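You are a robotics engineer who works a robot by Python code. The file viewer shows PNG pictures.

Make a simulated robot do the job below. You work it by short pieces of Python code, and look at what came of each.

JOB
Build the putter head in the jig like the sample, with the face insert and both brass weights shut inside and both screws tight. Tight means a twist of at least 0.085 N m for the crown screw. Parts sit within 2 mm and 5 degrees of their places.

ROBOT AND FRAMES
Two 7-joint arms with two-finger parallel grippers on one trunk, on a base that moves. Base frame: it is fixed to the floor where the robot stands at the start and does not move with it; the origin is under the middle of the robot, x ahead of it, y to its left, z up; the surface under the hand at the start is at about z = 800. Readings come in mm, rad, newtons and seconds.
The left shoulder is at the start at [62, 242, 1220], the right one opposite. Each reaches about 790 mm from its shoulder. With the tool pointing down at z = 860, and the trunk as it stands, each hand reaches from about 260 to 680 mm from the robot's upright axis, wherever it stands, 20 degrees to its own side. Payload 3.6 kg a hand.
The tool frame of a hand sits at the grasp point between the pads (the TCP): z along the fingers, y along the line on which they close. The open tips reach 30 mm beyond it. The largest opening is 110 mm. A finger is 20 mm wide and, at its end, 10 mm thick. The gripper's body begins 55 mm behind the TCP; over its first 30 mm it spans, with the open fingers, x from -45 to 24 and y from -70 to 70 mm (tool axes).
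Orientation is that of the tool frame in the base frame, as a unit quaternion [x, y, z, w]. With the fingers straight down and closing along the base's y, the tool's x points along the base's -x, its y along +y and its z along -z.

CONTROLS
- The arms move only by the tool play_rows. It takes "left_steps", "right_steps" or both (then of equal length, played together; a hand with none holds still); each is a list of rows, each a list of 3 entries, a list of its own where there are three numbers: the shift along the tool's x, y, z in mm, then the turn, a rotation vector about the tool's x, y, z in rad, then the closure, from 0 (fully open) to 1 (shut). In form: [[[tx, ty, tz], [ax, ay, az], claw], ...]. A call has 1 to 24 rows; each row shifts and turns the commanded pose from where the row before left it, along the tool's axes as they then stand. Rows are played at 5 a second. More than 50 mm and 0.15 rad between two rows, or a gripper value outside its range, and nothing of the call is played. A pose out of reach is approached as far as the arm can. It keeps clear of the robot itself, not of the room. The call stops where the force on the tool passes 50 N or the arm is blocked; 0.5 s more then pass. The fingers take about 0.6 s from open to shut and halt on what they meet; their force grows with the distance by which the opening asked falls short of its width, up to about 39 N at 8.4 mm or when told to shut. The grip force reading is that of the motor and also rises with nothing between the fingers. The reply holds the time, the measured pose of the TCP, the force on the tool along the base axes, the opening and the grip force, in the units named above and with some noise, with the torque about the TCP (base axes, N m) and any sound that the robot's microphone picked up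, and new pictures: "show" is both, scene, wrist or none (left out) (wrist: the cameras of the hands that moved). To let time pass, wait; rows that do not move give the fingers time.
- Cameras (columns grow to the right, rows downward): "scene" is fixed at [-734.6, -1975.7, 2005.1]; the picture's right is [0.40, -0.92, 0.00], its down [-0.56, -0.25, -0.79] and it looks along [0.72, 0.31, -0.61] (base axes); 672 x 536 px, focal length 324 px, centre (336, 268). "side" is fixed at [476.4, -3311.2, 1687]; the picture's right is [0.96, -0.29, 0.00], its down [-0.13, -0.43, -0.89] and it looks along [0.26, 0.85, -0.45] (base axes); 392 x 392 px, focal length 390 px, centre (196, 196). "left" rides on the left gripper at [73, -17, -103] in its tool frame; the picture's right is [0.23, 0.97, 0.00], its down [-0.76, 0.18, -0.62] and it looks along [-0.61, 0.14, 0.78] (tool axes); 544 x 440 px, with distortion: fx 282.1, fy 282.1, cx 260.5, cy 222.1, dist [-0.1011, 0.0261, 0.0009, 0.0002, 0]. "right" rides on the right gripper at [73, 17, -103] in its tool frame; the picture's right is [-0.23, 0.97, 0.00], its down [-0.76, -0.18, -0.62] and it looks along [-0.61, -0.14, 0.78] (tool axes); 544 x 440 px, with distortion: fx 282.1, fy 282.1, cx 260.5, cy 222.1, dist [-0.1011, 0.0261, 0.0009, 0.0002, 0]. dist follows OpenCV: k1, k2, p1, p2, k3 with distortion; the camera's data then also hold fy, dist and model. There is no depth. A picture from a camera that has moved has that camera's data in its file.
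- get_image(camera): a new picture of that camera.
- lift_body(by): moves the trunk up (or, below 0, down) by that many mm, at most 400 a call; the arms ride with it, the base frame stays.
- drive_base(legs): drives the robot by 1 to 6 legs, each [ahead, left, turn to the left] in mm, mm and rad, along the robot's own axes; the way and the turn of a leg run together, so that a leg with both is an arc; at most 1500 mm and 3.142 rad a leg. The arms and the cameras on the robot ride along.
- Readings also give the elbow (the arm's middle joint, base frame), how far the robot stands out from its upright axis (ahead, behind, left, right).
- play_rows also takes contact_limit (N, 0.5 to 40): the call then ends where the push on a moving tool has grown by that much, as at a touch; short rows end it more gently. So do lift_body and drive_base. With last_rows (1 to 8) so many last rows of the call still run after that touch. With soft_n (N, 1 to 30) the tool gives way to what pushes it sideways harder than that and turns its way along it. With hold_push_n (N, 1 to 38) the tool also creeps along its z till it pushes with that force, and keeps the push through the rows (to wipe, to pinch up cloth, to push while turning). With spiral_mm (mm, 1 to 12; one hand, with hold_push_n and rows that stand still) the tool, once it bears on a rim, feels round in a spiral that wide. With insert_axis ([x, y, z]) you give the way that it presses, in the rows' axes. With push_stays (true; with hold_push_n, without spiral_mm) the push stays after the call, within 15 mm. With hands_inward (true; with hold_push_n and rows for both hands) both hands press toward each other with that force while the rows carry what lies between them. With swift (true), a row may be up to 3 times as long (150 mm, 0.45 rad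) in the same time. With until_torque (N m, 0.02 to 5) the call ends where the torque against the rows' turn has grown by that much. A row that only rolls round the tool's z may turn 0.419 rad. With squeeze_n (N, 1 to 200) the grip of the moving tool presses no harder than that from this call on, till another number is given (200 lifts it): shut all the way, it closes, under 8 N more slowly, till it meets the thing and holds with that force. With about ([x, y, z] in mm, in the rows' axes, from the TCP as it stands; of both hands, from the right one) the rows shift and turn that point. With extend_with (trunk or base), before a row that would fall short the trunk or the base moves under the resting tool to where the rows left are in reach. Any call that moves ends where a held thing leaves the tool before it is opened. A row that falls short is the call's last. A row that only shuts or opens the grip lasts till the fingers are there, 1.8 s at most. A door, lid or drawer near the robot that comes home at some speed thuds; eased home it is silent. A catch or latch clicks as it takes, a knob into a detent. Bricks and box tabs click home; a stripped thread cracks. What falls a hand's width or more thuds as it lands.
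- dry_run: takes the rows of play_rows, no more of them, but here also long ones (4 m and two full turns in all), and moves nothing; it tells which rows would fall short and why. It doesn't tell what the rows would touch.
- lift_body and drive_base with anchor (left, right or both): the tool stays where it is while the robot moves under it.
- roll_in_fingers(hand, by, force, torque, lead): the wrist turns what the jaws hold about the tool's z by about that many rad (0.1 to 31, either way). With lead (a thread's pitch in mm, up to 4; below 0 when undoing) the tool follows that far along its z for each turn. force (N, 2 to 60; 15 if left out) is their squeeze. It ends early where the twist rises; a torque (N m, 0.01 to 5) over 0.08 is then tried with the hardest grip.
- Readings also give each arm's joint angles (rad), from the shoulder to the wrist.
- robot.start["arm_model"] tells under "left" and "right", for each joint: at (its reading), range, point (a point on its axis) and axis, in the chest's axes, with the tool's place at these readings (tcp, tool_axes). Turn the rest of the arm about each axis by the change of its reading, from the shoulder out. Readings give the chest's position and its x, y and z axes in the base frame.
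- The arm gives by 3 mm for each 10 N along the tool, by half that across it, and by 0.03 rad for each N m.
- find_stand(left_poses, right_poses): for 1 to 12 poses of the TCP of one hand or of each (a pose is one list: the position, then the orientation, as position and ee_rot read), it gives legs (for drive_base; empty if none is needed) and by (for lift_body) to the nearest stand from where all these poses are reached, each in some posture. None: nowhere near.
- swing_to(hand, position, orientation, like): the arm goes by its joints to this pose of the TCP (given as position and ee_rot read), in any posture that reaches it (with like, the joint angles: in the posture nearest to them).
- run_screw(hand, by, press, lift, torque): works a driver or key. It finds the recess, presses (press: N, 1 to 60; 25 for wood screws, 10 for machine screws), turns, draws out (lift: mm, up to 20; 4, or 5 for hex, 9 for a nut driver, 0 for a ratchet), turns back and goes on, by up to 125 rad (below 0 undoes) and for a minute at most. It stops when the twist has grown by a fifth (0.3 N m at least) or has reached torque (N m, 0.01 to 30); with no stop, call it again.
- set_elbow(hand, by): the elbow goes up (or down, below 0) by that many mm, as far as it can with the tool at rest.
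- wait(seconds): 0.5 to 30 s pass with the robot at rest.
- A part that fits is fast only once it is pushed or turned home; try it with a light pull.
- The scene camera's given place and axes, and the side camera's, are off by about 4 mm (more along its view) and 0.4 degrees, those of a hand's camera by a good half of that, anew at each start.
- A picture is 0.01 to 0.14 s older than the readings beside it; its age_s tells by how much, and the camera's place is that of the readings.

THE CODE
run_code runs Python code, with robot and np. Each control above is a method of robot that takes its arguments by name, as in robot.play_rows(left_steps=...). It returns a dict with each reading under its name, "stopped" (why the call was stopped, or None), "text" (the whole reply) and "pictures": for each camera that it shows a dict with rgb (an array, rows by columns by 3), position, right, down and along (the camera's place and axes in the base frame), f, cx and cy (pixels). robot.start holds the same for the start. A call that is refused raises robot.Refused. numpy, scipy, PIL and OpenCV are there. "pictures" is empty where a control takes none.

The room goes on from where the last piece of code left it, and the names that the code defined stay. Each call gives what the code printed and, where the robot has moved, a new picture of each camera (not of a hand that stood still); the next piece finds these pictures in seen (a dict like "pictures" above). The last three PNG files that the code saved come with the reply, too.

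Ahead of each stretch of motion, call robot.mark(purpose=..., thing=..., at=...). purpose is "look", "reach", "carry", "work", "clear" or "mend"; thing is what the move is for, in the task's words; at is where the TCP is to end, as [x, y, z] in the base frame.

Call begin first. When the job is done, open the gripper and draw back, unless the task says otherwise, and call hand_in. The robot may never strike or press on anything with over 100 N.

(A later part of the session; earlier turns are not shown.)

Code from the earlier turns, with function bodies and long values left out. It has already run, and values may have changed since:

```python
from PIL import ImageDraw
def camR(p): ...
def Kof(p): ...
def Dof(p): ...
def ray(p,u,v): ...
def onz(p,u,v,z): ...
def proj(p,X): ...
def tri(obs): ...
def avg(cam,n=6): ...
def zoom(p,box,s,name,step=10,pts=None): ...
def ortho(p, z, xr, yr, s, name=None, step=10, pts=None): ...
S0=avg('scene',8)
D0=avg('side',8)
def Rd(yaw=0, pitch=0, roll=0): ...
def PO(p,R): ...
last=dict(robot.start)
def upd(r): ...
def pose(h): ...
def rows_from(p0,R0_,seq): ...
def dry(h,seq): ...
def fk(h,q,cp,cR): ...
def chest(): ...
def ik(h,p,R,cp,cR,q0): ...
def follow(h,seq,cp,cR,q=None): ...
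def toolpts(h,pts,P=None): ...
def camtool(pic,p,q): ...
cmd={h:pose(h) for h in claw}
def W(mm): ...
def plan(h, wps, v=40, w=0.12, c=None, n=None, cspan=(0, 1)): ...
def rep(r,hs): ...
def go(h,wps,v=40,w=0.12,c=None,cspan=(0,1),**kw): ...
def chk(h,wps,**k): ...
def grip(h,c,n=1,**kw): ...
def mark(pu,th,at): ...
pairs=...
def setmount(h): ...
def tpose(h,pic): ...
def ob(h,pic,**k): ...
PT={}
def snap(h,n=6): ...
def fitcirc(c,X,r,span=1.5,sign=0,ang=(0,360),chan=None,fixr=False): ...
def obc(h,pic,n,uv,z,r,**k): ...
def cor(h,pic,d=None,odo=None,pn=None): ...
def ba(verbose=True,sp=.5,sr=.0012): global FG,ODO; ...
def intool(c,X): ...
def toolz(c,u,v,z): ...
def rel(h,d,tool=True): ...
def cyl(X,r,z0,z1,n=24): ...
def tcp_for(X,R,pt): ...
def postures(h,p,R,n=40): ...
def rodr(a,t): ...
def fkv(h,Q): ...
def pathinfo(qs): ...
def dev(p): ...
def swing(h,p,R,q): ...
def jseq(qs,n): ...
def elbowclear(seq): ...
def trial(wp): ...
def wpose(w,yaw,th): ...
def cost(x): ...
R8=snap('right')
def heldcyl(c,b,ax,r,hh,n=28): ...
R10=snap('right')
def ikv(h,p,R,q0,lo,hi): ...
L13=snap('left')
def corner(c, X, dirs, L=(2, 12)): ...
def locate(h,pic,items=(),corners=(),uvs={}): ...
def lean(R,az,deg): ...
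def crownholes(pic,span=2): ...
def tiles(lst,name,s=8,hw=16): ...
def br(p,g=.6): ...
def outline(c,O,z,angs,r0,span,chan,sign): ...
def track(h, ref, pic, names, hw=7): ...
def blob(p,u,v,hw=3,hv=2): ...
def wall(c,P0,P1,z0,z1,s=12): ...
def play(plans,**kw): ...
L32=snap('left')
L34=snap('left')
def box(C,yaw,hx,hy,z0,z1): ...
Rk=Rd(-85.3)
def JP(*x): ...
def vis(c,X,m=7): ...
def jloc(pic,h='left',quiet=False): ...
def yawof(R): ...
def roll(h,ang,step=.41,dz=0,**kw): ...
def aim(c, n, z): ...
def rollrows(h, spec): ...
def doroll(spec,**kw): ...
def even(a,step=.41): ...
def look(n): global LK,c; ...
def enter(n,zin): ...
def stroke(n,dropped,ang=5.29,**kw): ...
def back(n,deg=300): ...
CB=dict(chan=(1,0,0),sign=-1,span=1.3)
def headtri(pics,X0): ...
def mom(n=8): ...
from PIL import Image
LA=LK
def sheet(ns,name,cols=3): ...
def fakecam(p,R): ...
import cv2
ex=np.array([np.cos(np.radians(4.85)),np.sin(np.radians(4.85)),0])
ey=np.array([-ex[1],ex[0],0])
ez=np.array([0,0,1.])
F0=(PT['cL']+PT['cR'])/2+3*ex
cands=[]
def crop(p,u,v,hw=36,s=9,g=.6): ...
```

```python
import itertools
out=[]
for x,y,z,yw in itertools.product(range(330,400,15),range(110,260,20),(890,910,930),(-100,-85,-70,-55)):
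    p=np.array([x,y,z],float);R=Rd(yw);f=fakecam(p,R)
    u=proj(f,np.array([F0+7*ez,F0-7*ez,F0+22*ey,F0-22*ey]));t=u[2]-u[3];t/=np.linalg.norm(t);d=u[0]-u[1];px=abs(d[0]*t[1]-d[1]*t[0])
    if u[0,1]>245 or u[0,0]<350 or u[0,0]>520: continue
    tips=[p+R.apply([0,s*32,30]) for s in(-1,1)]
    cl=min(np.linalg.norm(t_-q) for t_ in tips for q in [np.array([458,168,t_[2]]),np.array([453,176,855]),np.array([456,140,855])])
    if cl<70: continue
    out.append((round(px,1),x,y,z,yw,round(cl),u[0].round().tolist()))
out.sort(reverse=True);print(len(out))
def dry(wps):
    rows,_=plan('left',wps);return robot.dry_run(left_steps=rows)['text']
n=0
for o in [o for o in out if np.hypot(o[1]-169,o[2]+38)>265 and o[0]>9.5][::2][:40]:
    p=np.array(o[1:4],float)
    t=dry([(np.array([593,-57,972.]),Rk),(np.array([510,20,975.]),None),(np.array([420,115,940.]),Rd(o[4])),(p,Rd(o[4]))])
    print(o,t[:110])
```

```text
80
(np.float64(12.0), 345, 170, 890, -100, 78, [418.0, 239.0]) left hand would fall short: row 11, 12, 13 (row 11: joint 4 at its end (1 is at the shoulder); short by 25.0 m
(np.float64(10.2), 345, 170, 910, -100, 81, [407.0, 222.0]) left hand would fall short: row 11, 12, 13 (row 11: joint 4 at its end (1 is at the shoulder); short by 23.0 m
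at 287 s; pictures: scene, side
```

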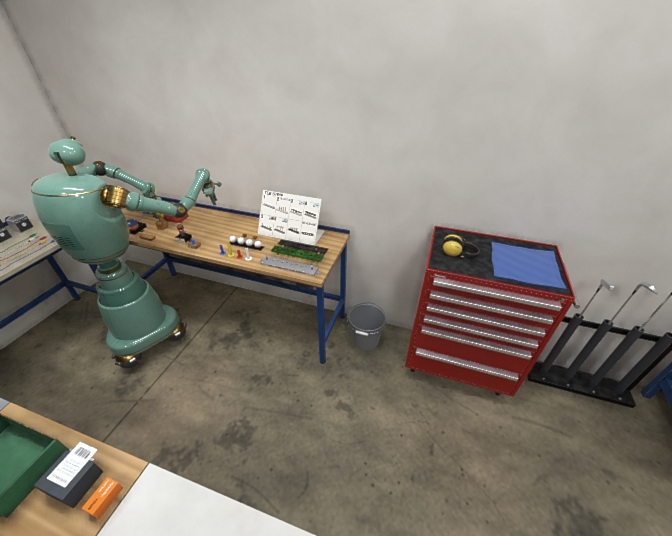

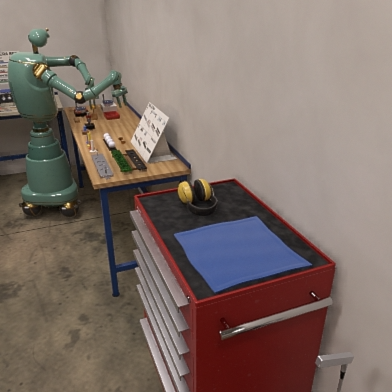

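```python
out=[]
for x,y,z,yw in itertools.product((395,410,425),(30,50,70,90,110),(905,925,945),(-75,-55,-35,-15)):
    p=np.array([x,y,z],float);R=Rd(yw);f=fakecam(p,R)
    u=proj(f,np.array([F0+7*ez,F0-7*ez,F0+22*ey,F0-22*ey]));t=u[2]-u[3];t/=np.linalg.norm(t);d=u[0]-u[1];px=abs(d[0]*t[1]-d[1]*t[0])
    if u[0,1]>240 or u[0,0]>510 or u[0,1]<30: continue
    tips=[p+R.apply([0,s*32,30]) for s in(-1,1)]
    cl=min(np.linalg.norm(t_-q) for t_ in tips for q in [np.array([460,162,min(911,t_[2])])]+list(np.linspace([462,65,855],[453,176,855],8)))
    if cl>=55 and px>9.3: out.append((float(round(px,1)),x,y,z,yw,round(cl),u[0].round().tolist()))
out.sort(reverse=True);print(len(out))
for o in out:
    p=np.array(o[1:4],float)
    t=dry([(np.array([593,-57,970.]),Rk),(np.array([510,0,970.]),Rd((o[4]-85)/2)),(p,Rd(o[4]))])
    print(o,t[22:120] if 'short' in t else t)
```

```text
27
(11.9, 395, 30, 905, -15, 62, [381.0, 234.0]) hort: row 12, 13, 14 (row 12: the arm would meet the robot's body; short by 29.0 mm and 0.122 rad;
(11.8, 395, 70, 905, -15, 60, [330.0, 235.0]) hort: row 12, 13, 14 (row 12: the arm would meet the robot's body; short by 21.0 mm and 0.07 rad; 
(11.8, 395, 50, 905, -15, 61, [356.0, 234.0]) hort: row 12, 13, 14 (row 12: the arm would meet the robot's body; short by 27.0 mm and 0.105 rad;
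(11.7, 395, 110, 905, -15, 56, [277.0, 236.0]) every row is in reach
(11.7, 395, 90, 905, -15, 58, [303.0, 235.0]) hort: row 12, 13, 14 (row 12: the arm would meet the robot's body; short by 8.0 mm and 0.035 rad; 
(11.3, 395, 30, 925, -55, 60, [427.0, 130.0]) hort: row 10 (row 10: the arm would meet the robot's body; short by 13.0 mm and 0.017 rad; the las
(11.1, 395, 30, 925, -75, 60, [431.0, 68.0]) hort: row 10 (row 10: the arm would meet the robot's body; short by 11.0 mm and 0.0 rad; the last 
(11.0, 395, 30, 925, -35, 64, [406.0, 180.0]) hort: row 10, 11 (row 10: the arm would meet the robot's body; short by 27.0 mm and 0.087 rad; the
(10.9, 395, 50, 925, -55, 57, [400.0, 148.0]) hort: row 10 (row 10: the arm would meet the robot's body; short by 5.0 mm and 0.017 rad; the last
(10.7, 395, 50, 925, -35, 62, [379.0, 188.0]) hort: row 10, 11 (row 10: the arm would meet the robot's body; short by 18.0 mm and 0.052 rad; the
(10.5, 395, 70, 925, -35, 61, [353.0, 196.0]) hort: row 10, 11 (row 10: the arm would meet the robot's body; short by 4.0 mm and 0.017 rad; the 
(10.4, 395, 70, 925, -55, 56, [375.0, 165.0]) every row is in reach
(10.4, 395, 30, 925, -15, 71, [373.0, 218.0]) hort: row 11, 12, 13, 14 (row 11: the arm would meet the robot's body; short by 5.0 mm and 0.017 r
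(10.3, 395, 90, 925, -35, 60, [328.0, 204.0]) every row is in reach
(10.3, 395, 70, 925, -15, 69, [325.0, 219.0]) hort: row 12, 13, 14 (row 12: the arm would meet the robot's body; short by 23.0 mm and 0.087 rad;
(10.3, 395, 50, 925, -15, 70, [349.0, 218.0]) hort: row 12, 13, 14 (row 12: the arm would meet the robot's body; short by 27.0 mm and 0.122 rad;
(10.2, 395, 90, 925, -15, 67, [300.0, 219.0]) hort: row 12, 13, 14 (row 12: the arm would meet the robot's body; short by 15.0 mm and 0.052 rad;
(10.1, 410, 30, 925, -15, 59, [378.0, 203.0]) hort: row 12, 13, 14 (row 12: the arm would meet the robot's body; short by 20.0 mm and 0.105 rad;
(10.1, 395, 110, 925, -15, 61, [276.0, 220.0]) hort: row 13, 14 (row 13: the arm would meet the robot's body; short by 20.0 mm and 0.07 rad; the 
(10.0, 410, 70, 925, -15, 58, [327.0, 203.0]) hort: row 12, 13, 14 (row 12: the arm would meet the robot's body; short by 8.0 mm and 0.035 rad; 
(10.0, 410, 50, 925, -15, 58, [352.0, 203.0]) hort: row 12, 13, 14 (row 12: the arm would meet the robot's body; short by 15.0 mm and 0.07 rad; 
(9.9, 410, 90, 925, -15, 56, [302.0, 204.0]) hort: row 13, 14 (row 13: the arm would meet the robot's body; short by 14.0 mm and 0.052 rad; the
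(9.7, 395, 30, 945, -55, 74, [414.0, 120.0]) hort: row 8, 9 (row 8: the arm would meet the robot's body; short by 5.0 mm and 0.017 rad; the las
(9.6, 395, 30, 945, -35, 78, [396.0, 167.0]) hort: row 10, 11 (row 10: the arm would meet the robot's body; short by 25.0 mm and 0.087 rad; the
(9.4, 395, 50, 945, -35, 77, [371.0, 175.0]) hort: row 10, 11 (row 10: the arm would meet the robot's body; short by 20.0 mm and 0.07 rad; the 
(9.4, 395, 30, 945, -75, 75, [416.0, 63.0]) hort: row 9 (row 9: the arm would meet the robot's body; short by 14.0 mm and 0.017 rad; the last 
(9.3, 395, 50, 945, -55, 73, [390.0, 137.0]) hort: row 10 (row 10: the arm would meet the robot's body; short by 12.0 mm and 0.017 rad; the las
at 287 s; pictures: scene, side
```

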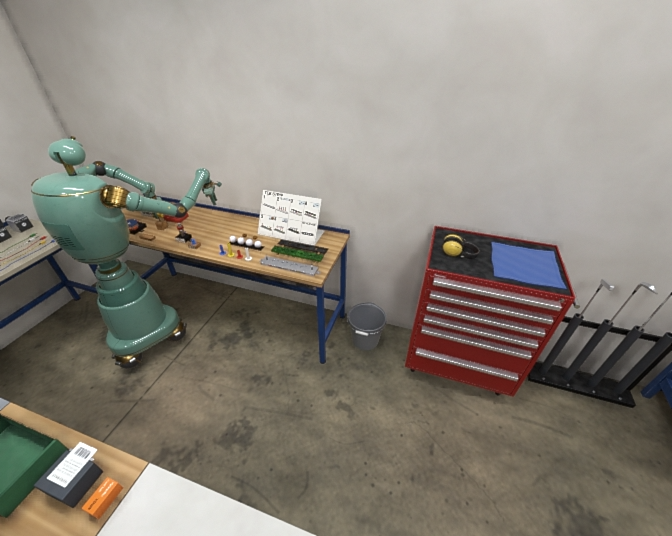

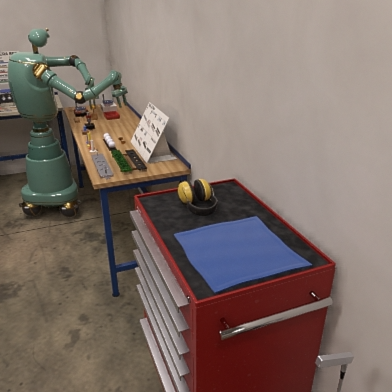

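```python
pe=np.array([402,82,925.]);Re=Rd(-58);p0=cmd['left'][0]
wps=[(np.r_[p0[:2],958],None),(np.r_[p0[0]-12,p0[1]+6,975],None),(np.array([500,8,970.]),Rd(-72)),(pe,Re)]
t=dry(wps);print(t)
if 'every row' in t:
    mark('clear','hex key',pe.tolist())
    grip('left',W(40))
    r=go('left',wps,v=30)
    L52=avg('left',12);pairs['left'].append((L52,last['left_position'],last['left_ee_rot']))
    u=proj(cor('left',L52),F0)[0];print(u)
    Image.fromarray(crop(L52,u[0],u[1],hw=70,s=7,g=.75)).save('a.png')
```

```text
every row is in reach
t 287.9 stopped None {'left_mean force': [0.08, -0.41, -0.18], 'right_mean force': [-0.01, -0.18, -0.11], "left joints allow a turn about the tool's z of": [3.316, -3.142]}
left p [593.4 -56.8 913.3] err [-0.5  0.4 -0.9] rot err [0.07 0.25 0.24] F [0.1, 1.0, 0.9] M [0.01, 0.02, 0.03] w 40.0 g 0.1 q [1.759, -0.169, -2.051, 1.379, 2.115, -1.304, 0.197] elb [500.3, 185.8, 1226.2]
t 291.0 stopped None {"left joints allow a turn about the tool's z of": [4.189, -0.349]}
left p [399.8  81.3 924.8] err [-2.2 -0.7 -0.2] rot err [0.06 0.1  0.2 ] F [0.3, 0.0, 0.1] M [0.01, 0.01, -0.02] w 40.0 g 0.1 q [2.046, 0.119, -2.307, 2.407, 1.555, -0.993, 1.339] elb [478.9, 281.5, 1311.2]
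[353.70163407 157.4065309 ]
at 291 s; pictures: scene, left, side, a.png
```

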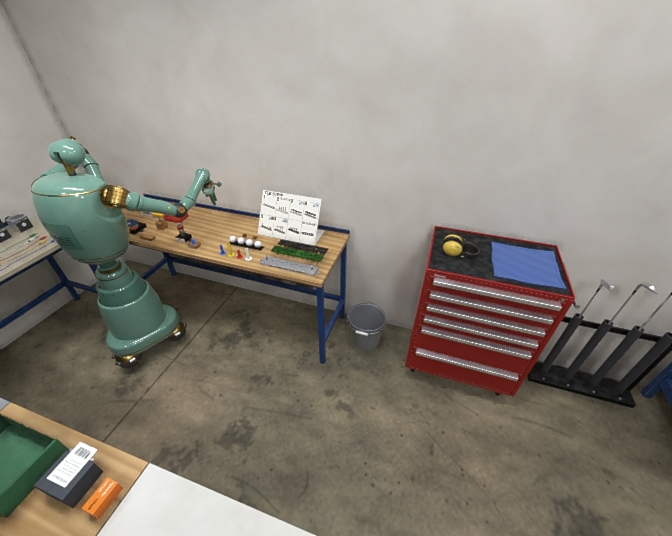

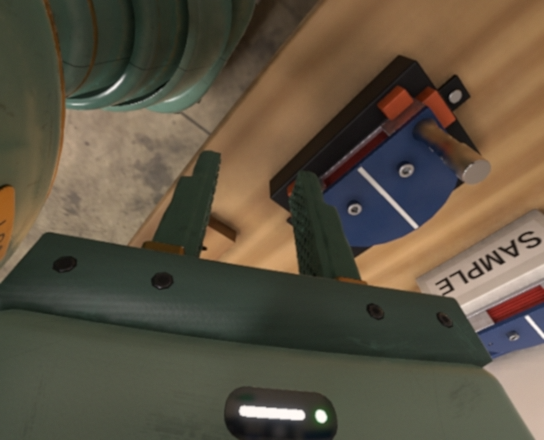

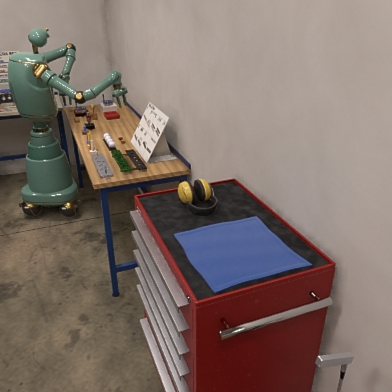

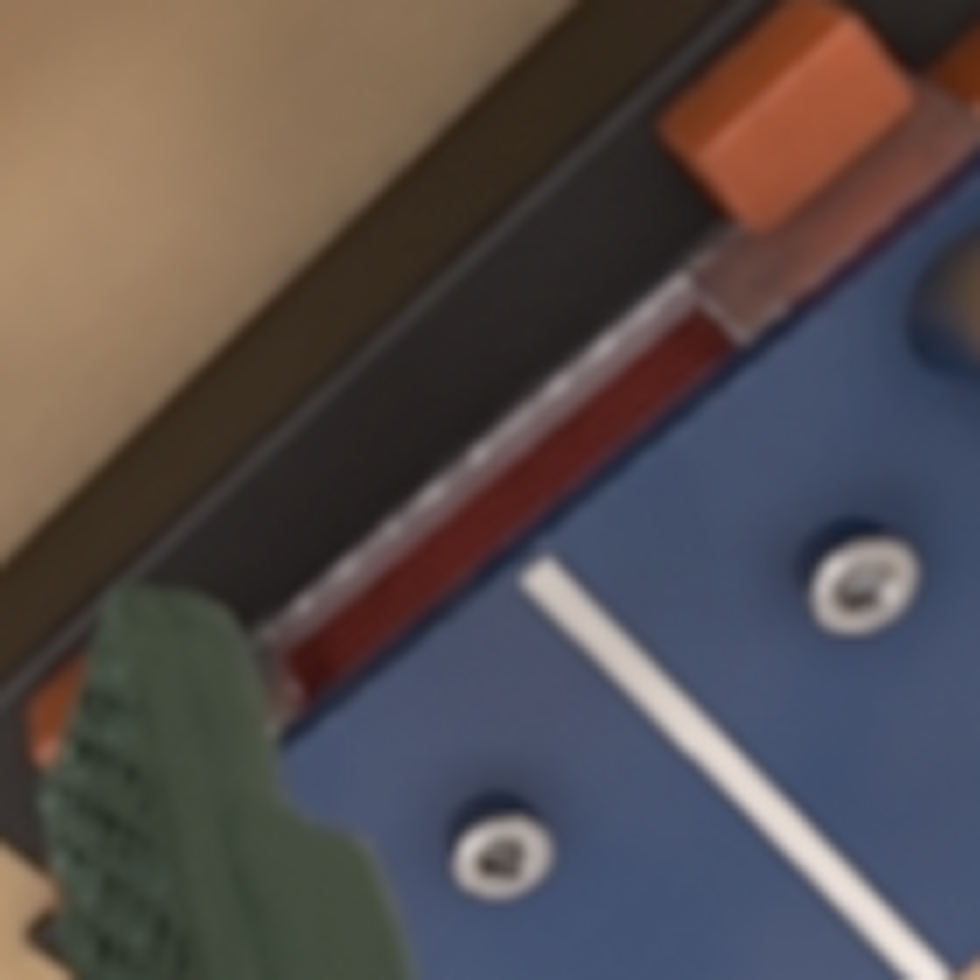

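```python
c52=jloc(L52)
def profile(cc,F,ex,ey,half=17,zr=(-14,14),rgb=None):
    # every pixel on the face plane: its height and colour
    u=proj(cc,np.array([F+a*ey+b*ez for a in(-half,half) for b in zr]));u0,v0=np.maximum(u.min(0).astype(int)-1,0);u1,v1=np.minimum(u.max(0).astype(int)+2,[544,440])
    g=np.array([[a,b] for a in np.linspace(-half-8,half+8,30) for b in np.linspace(zr[0]-8,zr[1]+8,30)]);gu=proj(cc,F+g[:,:1]*ey+g[:,1:]*ez)
    from scipy.interpolate import griddata
    U,V=np.meshgrid(np.arange(u0,u1),np.arange(v0,v1));q=griddata(gu,g,np.c_[U.ravel(),V.ravel()])
    col=np.asarray(cc['rgb'] if rgb is None else rgb).astype(float)[V.ravel(),U.ravel()]
    m=(abs(q[:,0])<half)&(q[:,1]>zr[0])&(q[:,1]<zr[1]);return q[m],col[m]
def plot(sets,name):
    im=Image.new('RGB',(1200,320*len(sets)),'white');d=ImageDraw.Draw(im)
    for k,(q,col,lab) in enumerate(sets):
        for z in range(-14,15,2): x=600+z*40;d.line([(x,320*k),(x,320*k+310)],fill=(230,230,230));d.text((x,320*k+300),str(z),fill=0)
        d.text((5,320*k+5),lab,fill=0)
        for (a,b),cl in zip(q,col):
            x=600+b*40;y=320*k+300-min(cl[0],150)*2;d.ellipse([x-1.5,y-1.5,x+1.5,y+1.5],fill=(200,0,0) if a>0 else (0,0,200))
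    im.save(name)
q,col=profile(c52,F0,ex,ey);plot([(q,col,'mine')],'a.png')
def enh(p,u,v,hw=30,s=10):
    a=np.asarray(p['rgb']).astype(np.float32)[int(v-hw):int(v+hw),int(u-hw):int(u+hw),0]
    a=cv2.resize(a,None,fx=s,fy=s,interpolation=cv2.INTER_LANCZOS4);m=a[hw*s-20:hw*s+20,hw*s-20:hw*s+20].mean();return np.clip((a/m-1)*400+128,0,255).astype(np.uint8)
Image.fromarray(np.vstack([np.hstack([enh(L52,354,158),enh(L52,513,304)]),np.hstack([enh(LA,491,128),enh(L13,513,254)])])).save('b.png')
```

```text
tcp [401.06  81.65 925.46] minus cmd [-0.94 -0.35  0.46] n 22 rms 4.37
at 291 s; pictures: a.png, b.png
```

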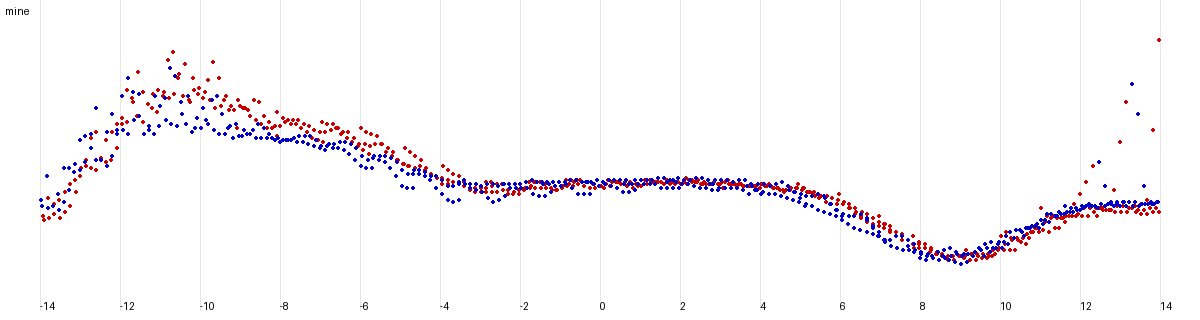

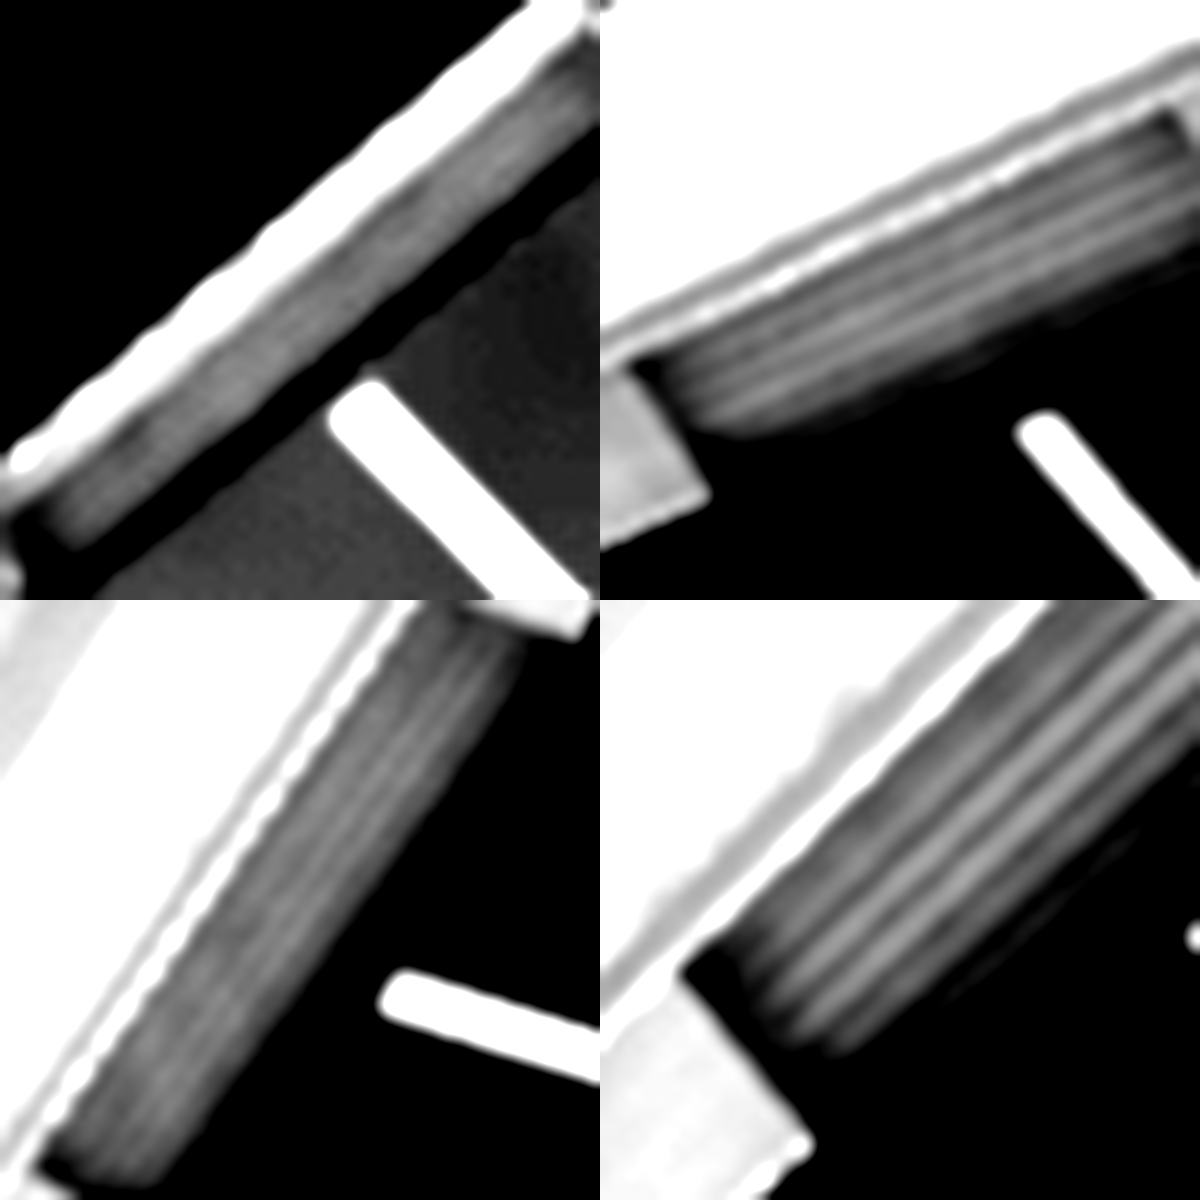

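```python
acc=np.zeros((440,544,3));N=80
for i in range(N): 
    rr=robot.get_image(camera='left');acc+=rr['pictures']['left']['rgb']
acc/=N;print(rr.get('t'))
def spec2(img,u,v,ang,L=22,Wd=3.5):
    U,V=np.meshgrid(np.arange(544),np.arange(440));best=[]
    for da in np.arange(-3,3.1,.5):
        a=np.radians(ang+da);s=(U-u)*np.cos(a)+(V-v)*np.sin(a);t=-(U-u)*np.sin(a)+(V-v)*np.cos(a)
        m=(abs(s)<L)&(abs(t)<Wd);y=img[m];s=s[m];t=t[m]
        B=np.c_[np.vander(t/Wd,5),s,s*s,s*t];res=y-B@np.linalg.lstsq(B,y,rcond=None)[0]
        for P in np.arange(1.4,4.6,.05):
            best.append((2*abs((res*np.exp(2j*np.pi*t/P)).mean())/y.mean()*100,P,ang+da))
    best=np.array(best);b=best[best[:,0].argmax()];print('best %.2f%% period %.2f ang %.1f'%tuple(b),' spectrum',[(round(float(p),1),round(float(x),2)) for x,p,a in best[best[:,2]==b[2]][::4]])
spec2(acc[...,0],354,158,-39.5,20,3.2)
spec2(acc[...,0],515,302,-24,16,5)
spec2(LA['rgb'][...,0].astype(float),490,128,-56,18,4)
spec2(L13['rgb'][...,0].astype(float),520,249,-42,16,6)
Image.fromarray(np.hstack([enh({'rgb':acc},354,158),enh({'rgb':acc},513,304)])).save('b.png')
```

```text
None
best 0.89% period 2.40 ang -40.5  spectrum [(1.4, 0.09), (1.6, 0.22), (1.8, 0.26), (2.0, 0.61), (2.2, 0.83), (2.4, 0.89), (2.6, 0.84), (2.8, 0.75), (3.0, 0.64), (3.2, 0.53), (3.4, 0.44), (3.6, 0.36), (3.8, 0.29), (4.0, 0.24), (4.2, 0.2), (4.4, 0.16)]
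best 2.52% period 3.05 ang -25.0  spectrum [(1.4, 0.3), (1.6, 0.15), (1.8, 0.06), (2.0, 0.55), (2.2, 0.24), (2.4, 0.72), (2.6, 1.67), (2.8, 2.28), (3.0, 2.51), (3.2, 2.46), (3.4, 2.26), (3.6, 1.98), (3.8, 1.69), (4.0, 1.42), (4.2, 1.18), (4.4, 0.98)]
best 1.36% period 2.60 ang -54.5  spectrum [(1.4, 0.21), (1.6, 0.13), (1.8, 0.22), (2.0, 0.29), (2.2, 0.87), (2.4, 1.25), (2.6, 1.36), (2.8, 1.31), (3.0, 1.16), (3.2, 0.98), (3.4, 0.81), (3.6, 0.66), (3.8, 0.53), (4.0, 0.42), (4.2, 0.34), (4.4, 0.27)]
best 6.54% period 4.35 ang -43.0  spectrum [(1.4, 0.45), (1.6, 0.41), (1.8, 0.52), (2.0, 0.46), (2.2, 0.78), (2.4, 0.23), (2.6, 1.18), (2.8, 1.17), (3.0, 0.22), (3.2, 1.48), (3.4, 3.12), (3.6, 4.51), (3.8, 5.54), (4.0, 6.18), (4.2, 6.49), (4.4, 6.53)]
at 291 s; pictures: b.png
```

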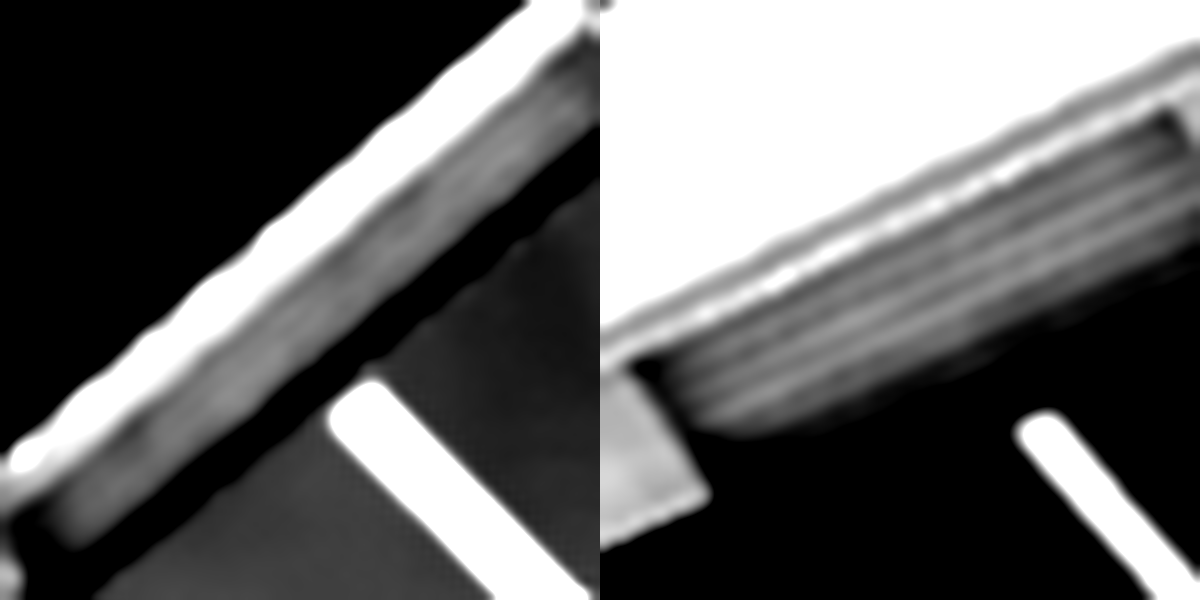

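```python
S9=avg('scene',8);D9=avg('side',8)
def cr(p,b,s): return np.array(Image.fromarray(p['rgb']).crop(b).resize(((b[2]-b[0])*s,(b[3]-b[1])*s),Image.LANCZOS))
Image.fromarray(np.vstack([cr(S0,(110,180,340,285),6),cr(S9,(110,180,340,285),6)])).save('a.png')
Image.fromarray(np.hstack([cr(D0,(55,80,165,190),7),cr(D9,(55,80,165,190),7)])).save('b.png')
for n,z in (('AL',860.7),('AR',860.7)):
    o=[]
    for p in (LA,L52):
        cc=cor('left',p);Y,rr_,e=fitcirc(cc,np.r_[PT[n][:2],z],5,**CB);o.append((cc,*proj(cc,Y)[0]))
    print(n,tri(o))
zoom(cor('left',L52),(270,50,500,260),4,'c.png',step=20,pts=np.array([PT[k] for k in ['S1','S2','PA','PB','jl','jc','bolt']]+[np.r_[PT['AL'][:2],860.7],np.r_[PT['AR'][:2],860.7]]))
```

```text
AL (array([481. , 144.6, 861. ]), [0.0, 0.0])
AR (array([484. , 100.8, 860.7]), [0.1, 0.1])
at 291 s; pictures: a.png, b.png, c.png
```

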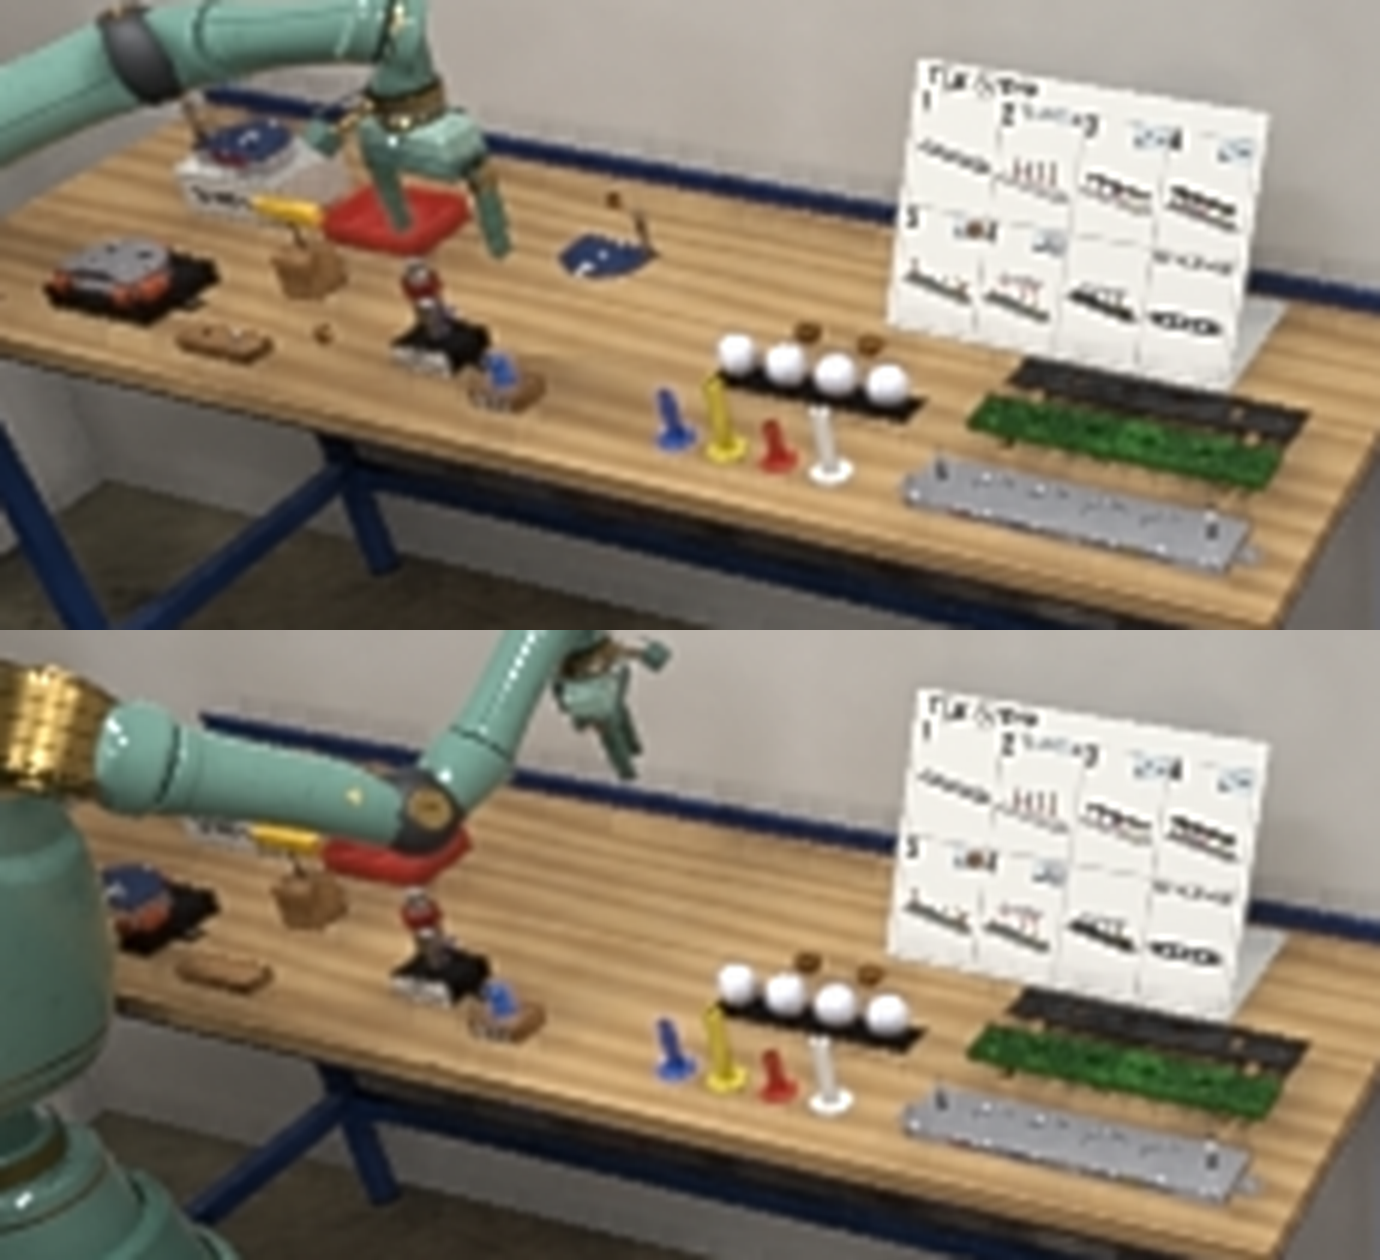

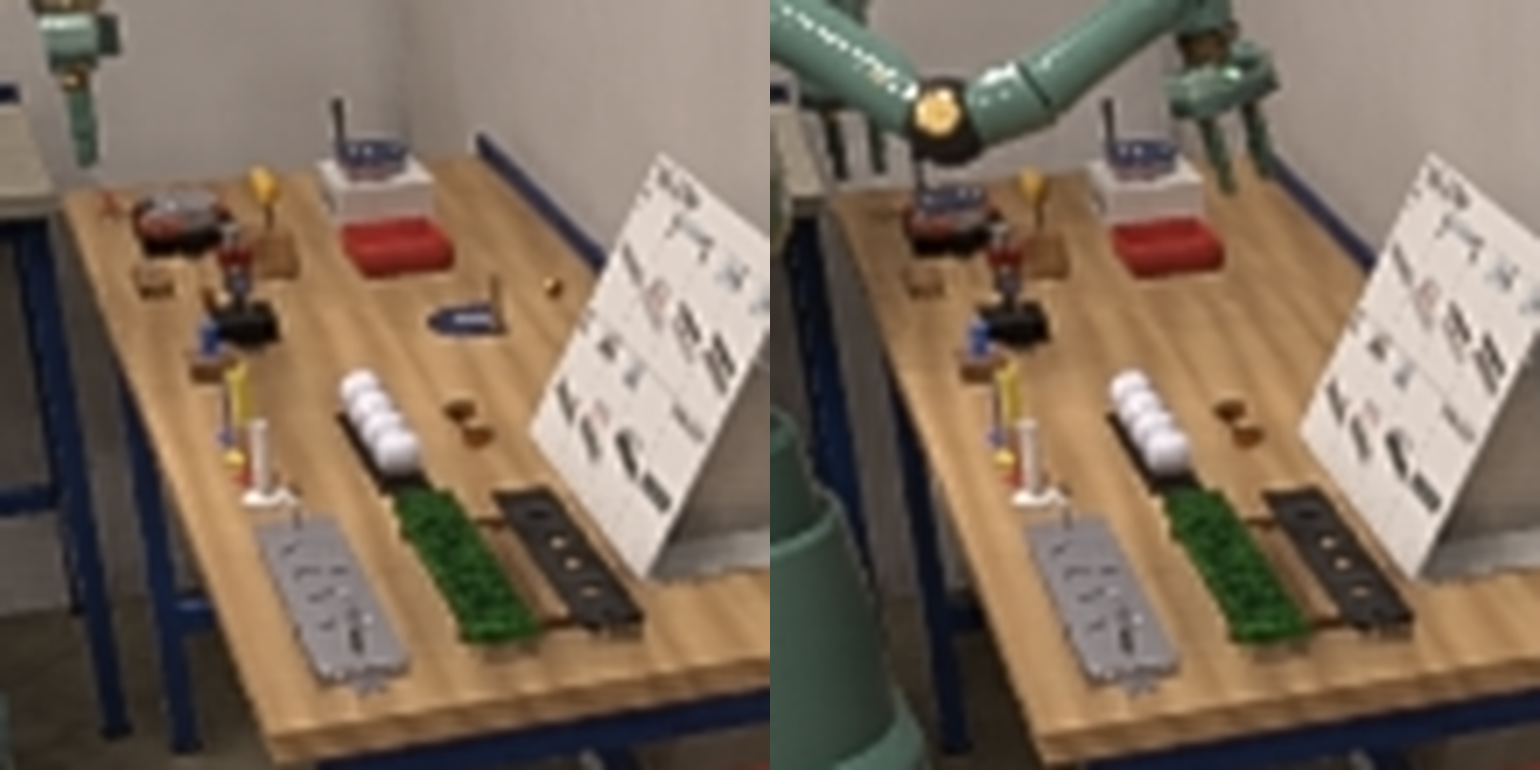

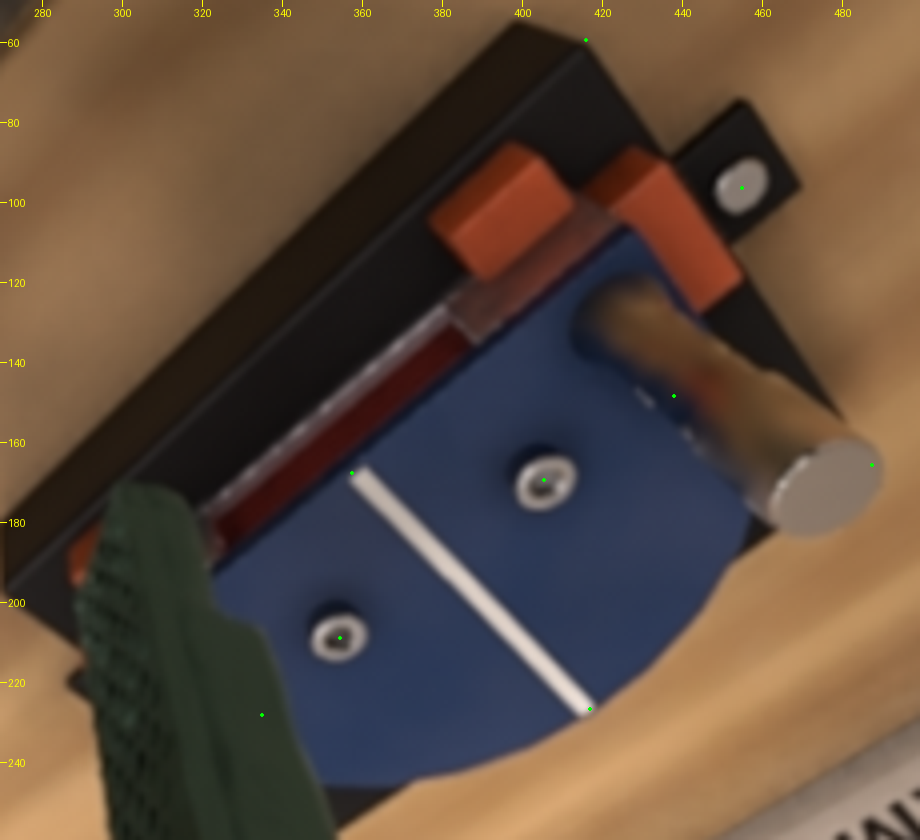

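```python
for pe in [(405,82,995),(418,78,995),(430,72,995),(442,62,1000)]:
    t=dry([(np.array(pe,float),None)]);print(pe,t[:120])
    if 'every row' in t:
        mark('clear','putter head',list(pe));r=go('left',[(np.array(pe,float),None)],v=30);break
```

```text
(405, 82, 995) every row is in reach
t 292.3 stopped None {"left joints allow a turn about the tool's z of": [4.189, -0.349]}
left p [405.4  80.6 996.2] err [ 0.4 -1.4  1.2] rot err [ 0.16  0.04 -0.05] F [0.9, 0.0, -0.5] M [0.0, -0.02, 0.01] w 40.0 g 0.1 q [2.262, 0.199, -2.176, 2.461, 1.88, -0.993, 1.152] elb [444.5, 295.3, 1375.8]
at 292 s; pictures: scene, left, side
```

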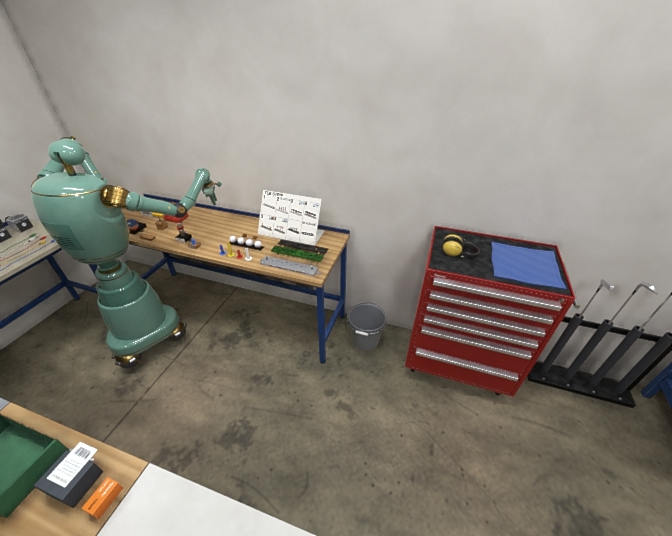

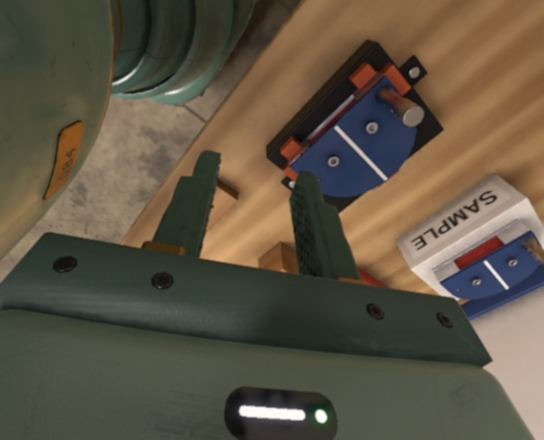

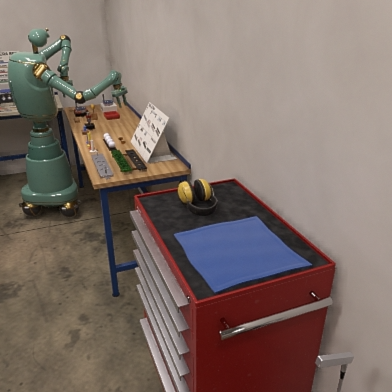

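Request:
hand_in()

```text
Handed in.
```

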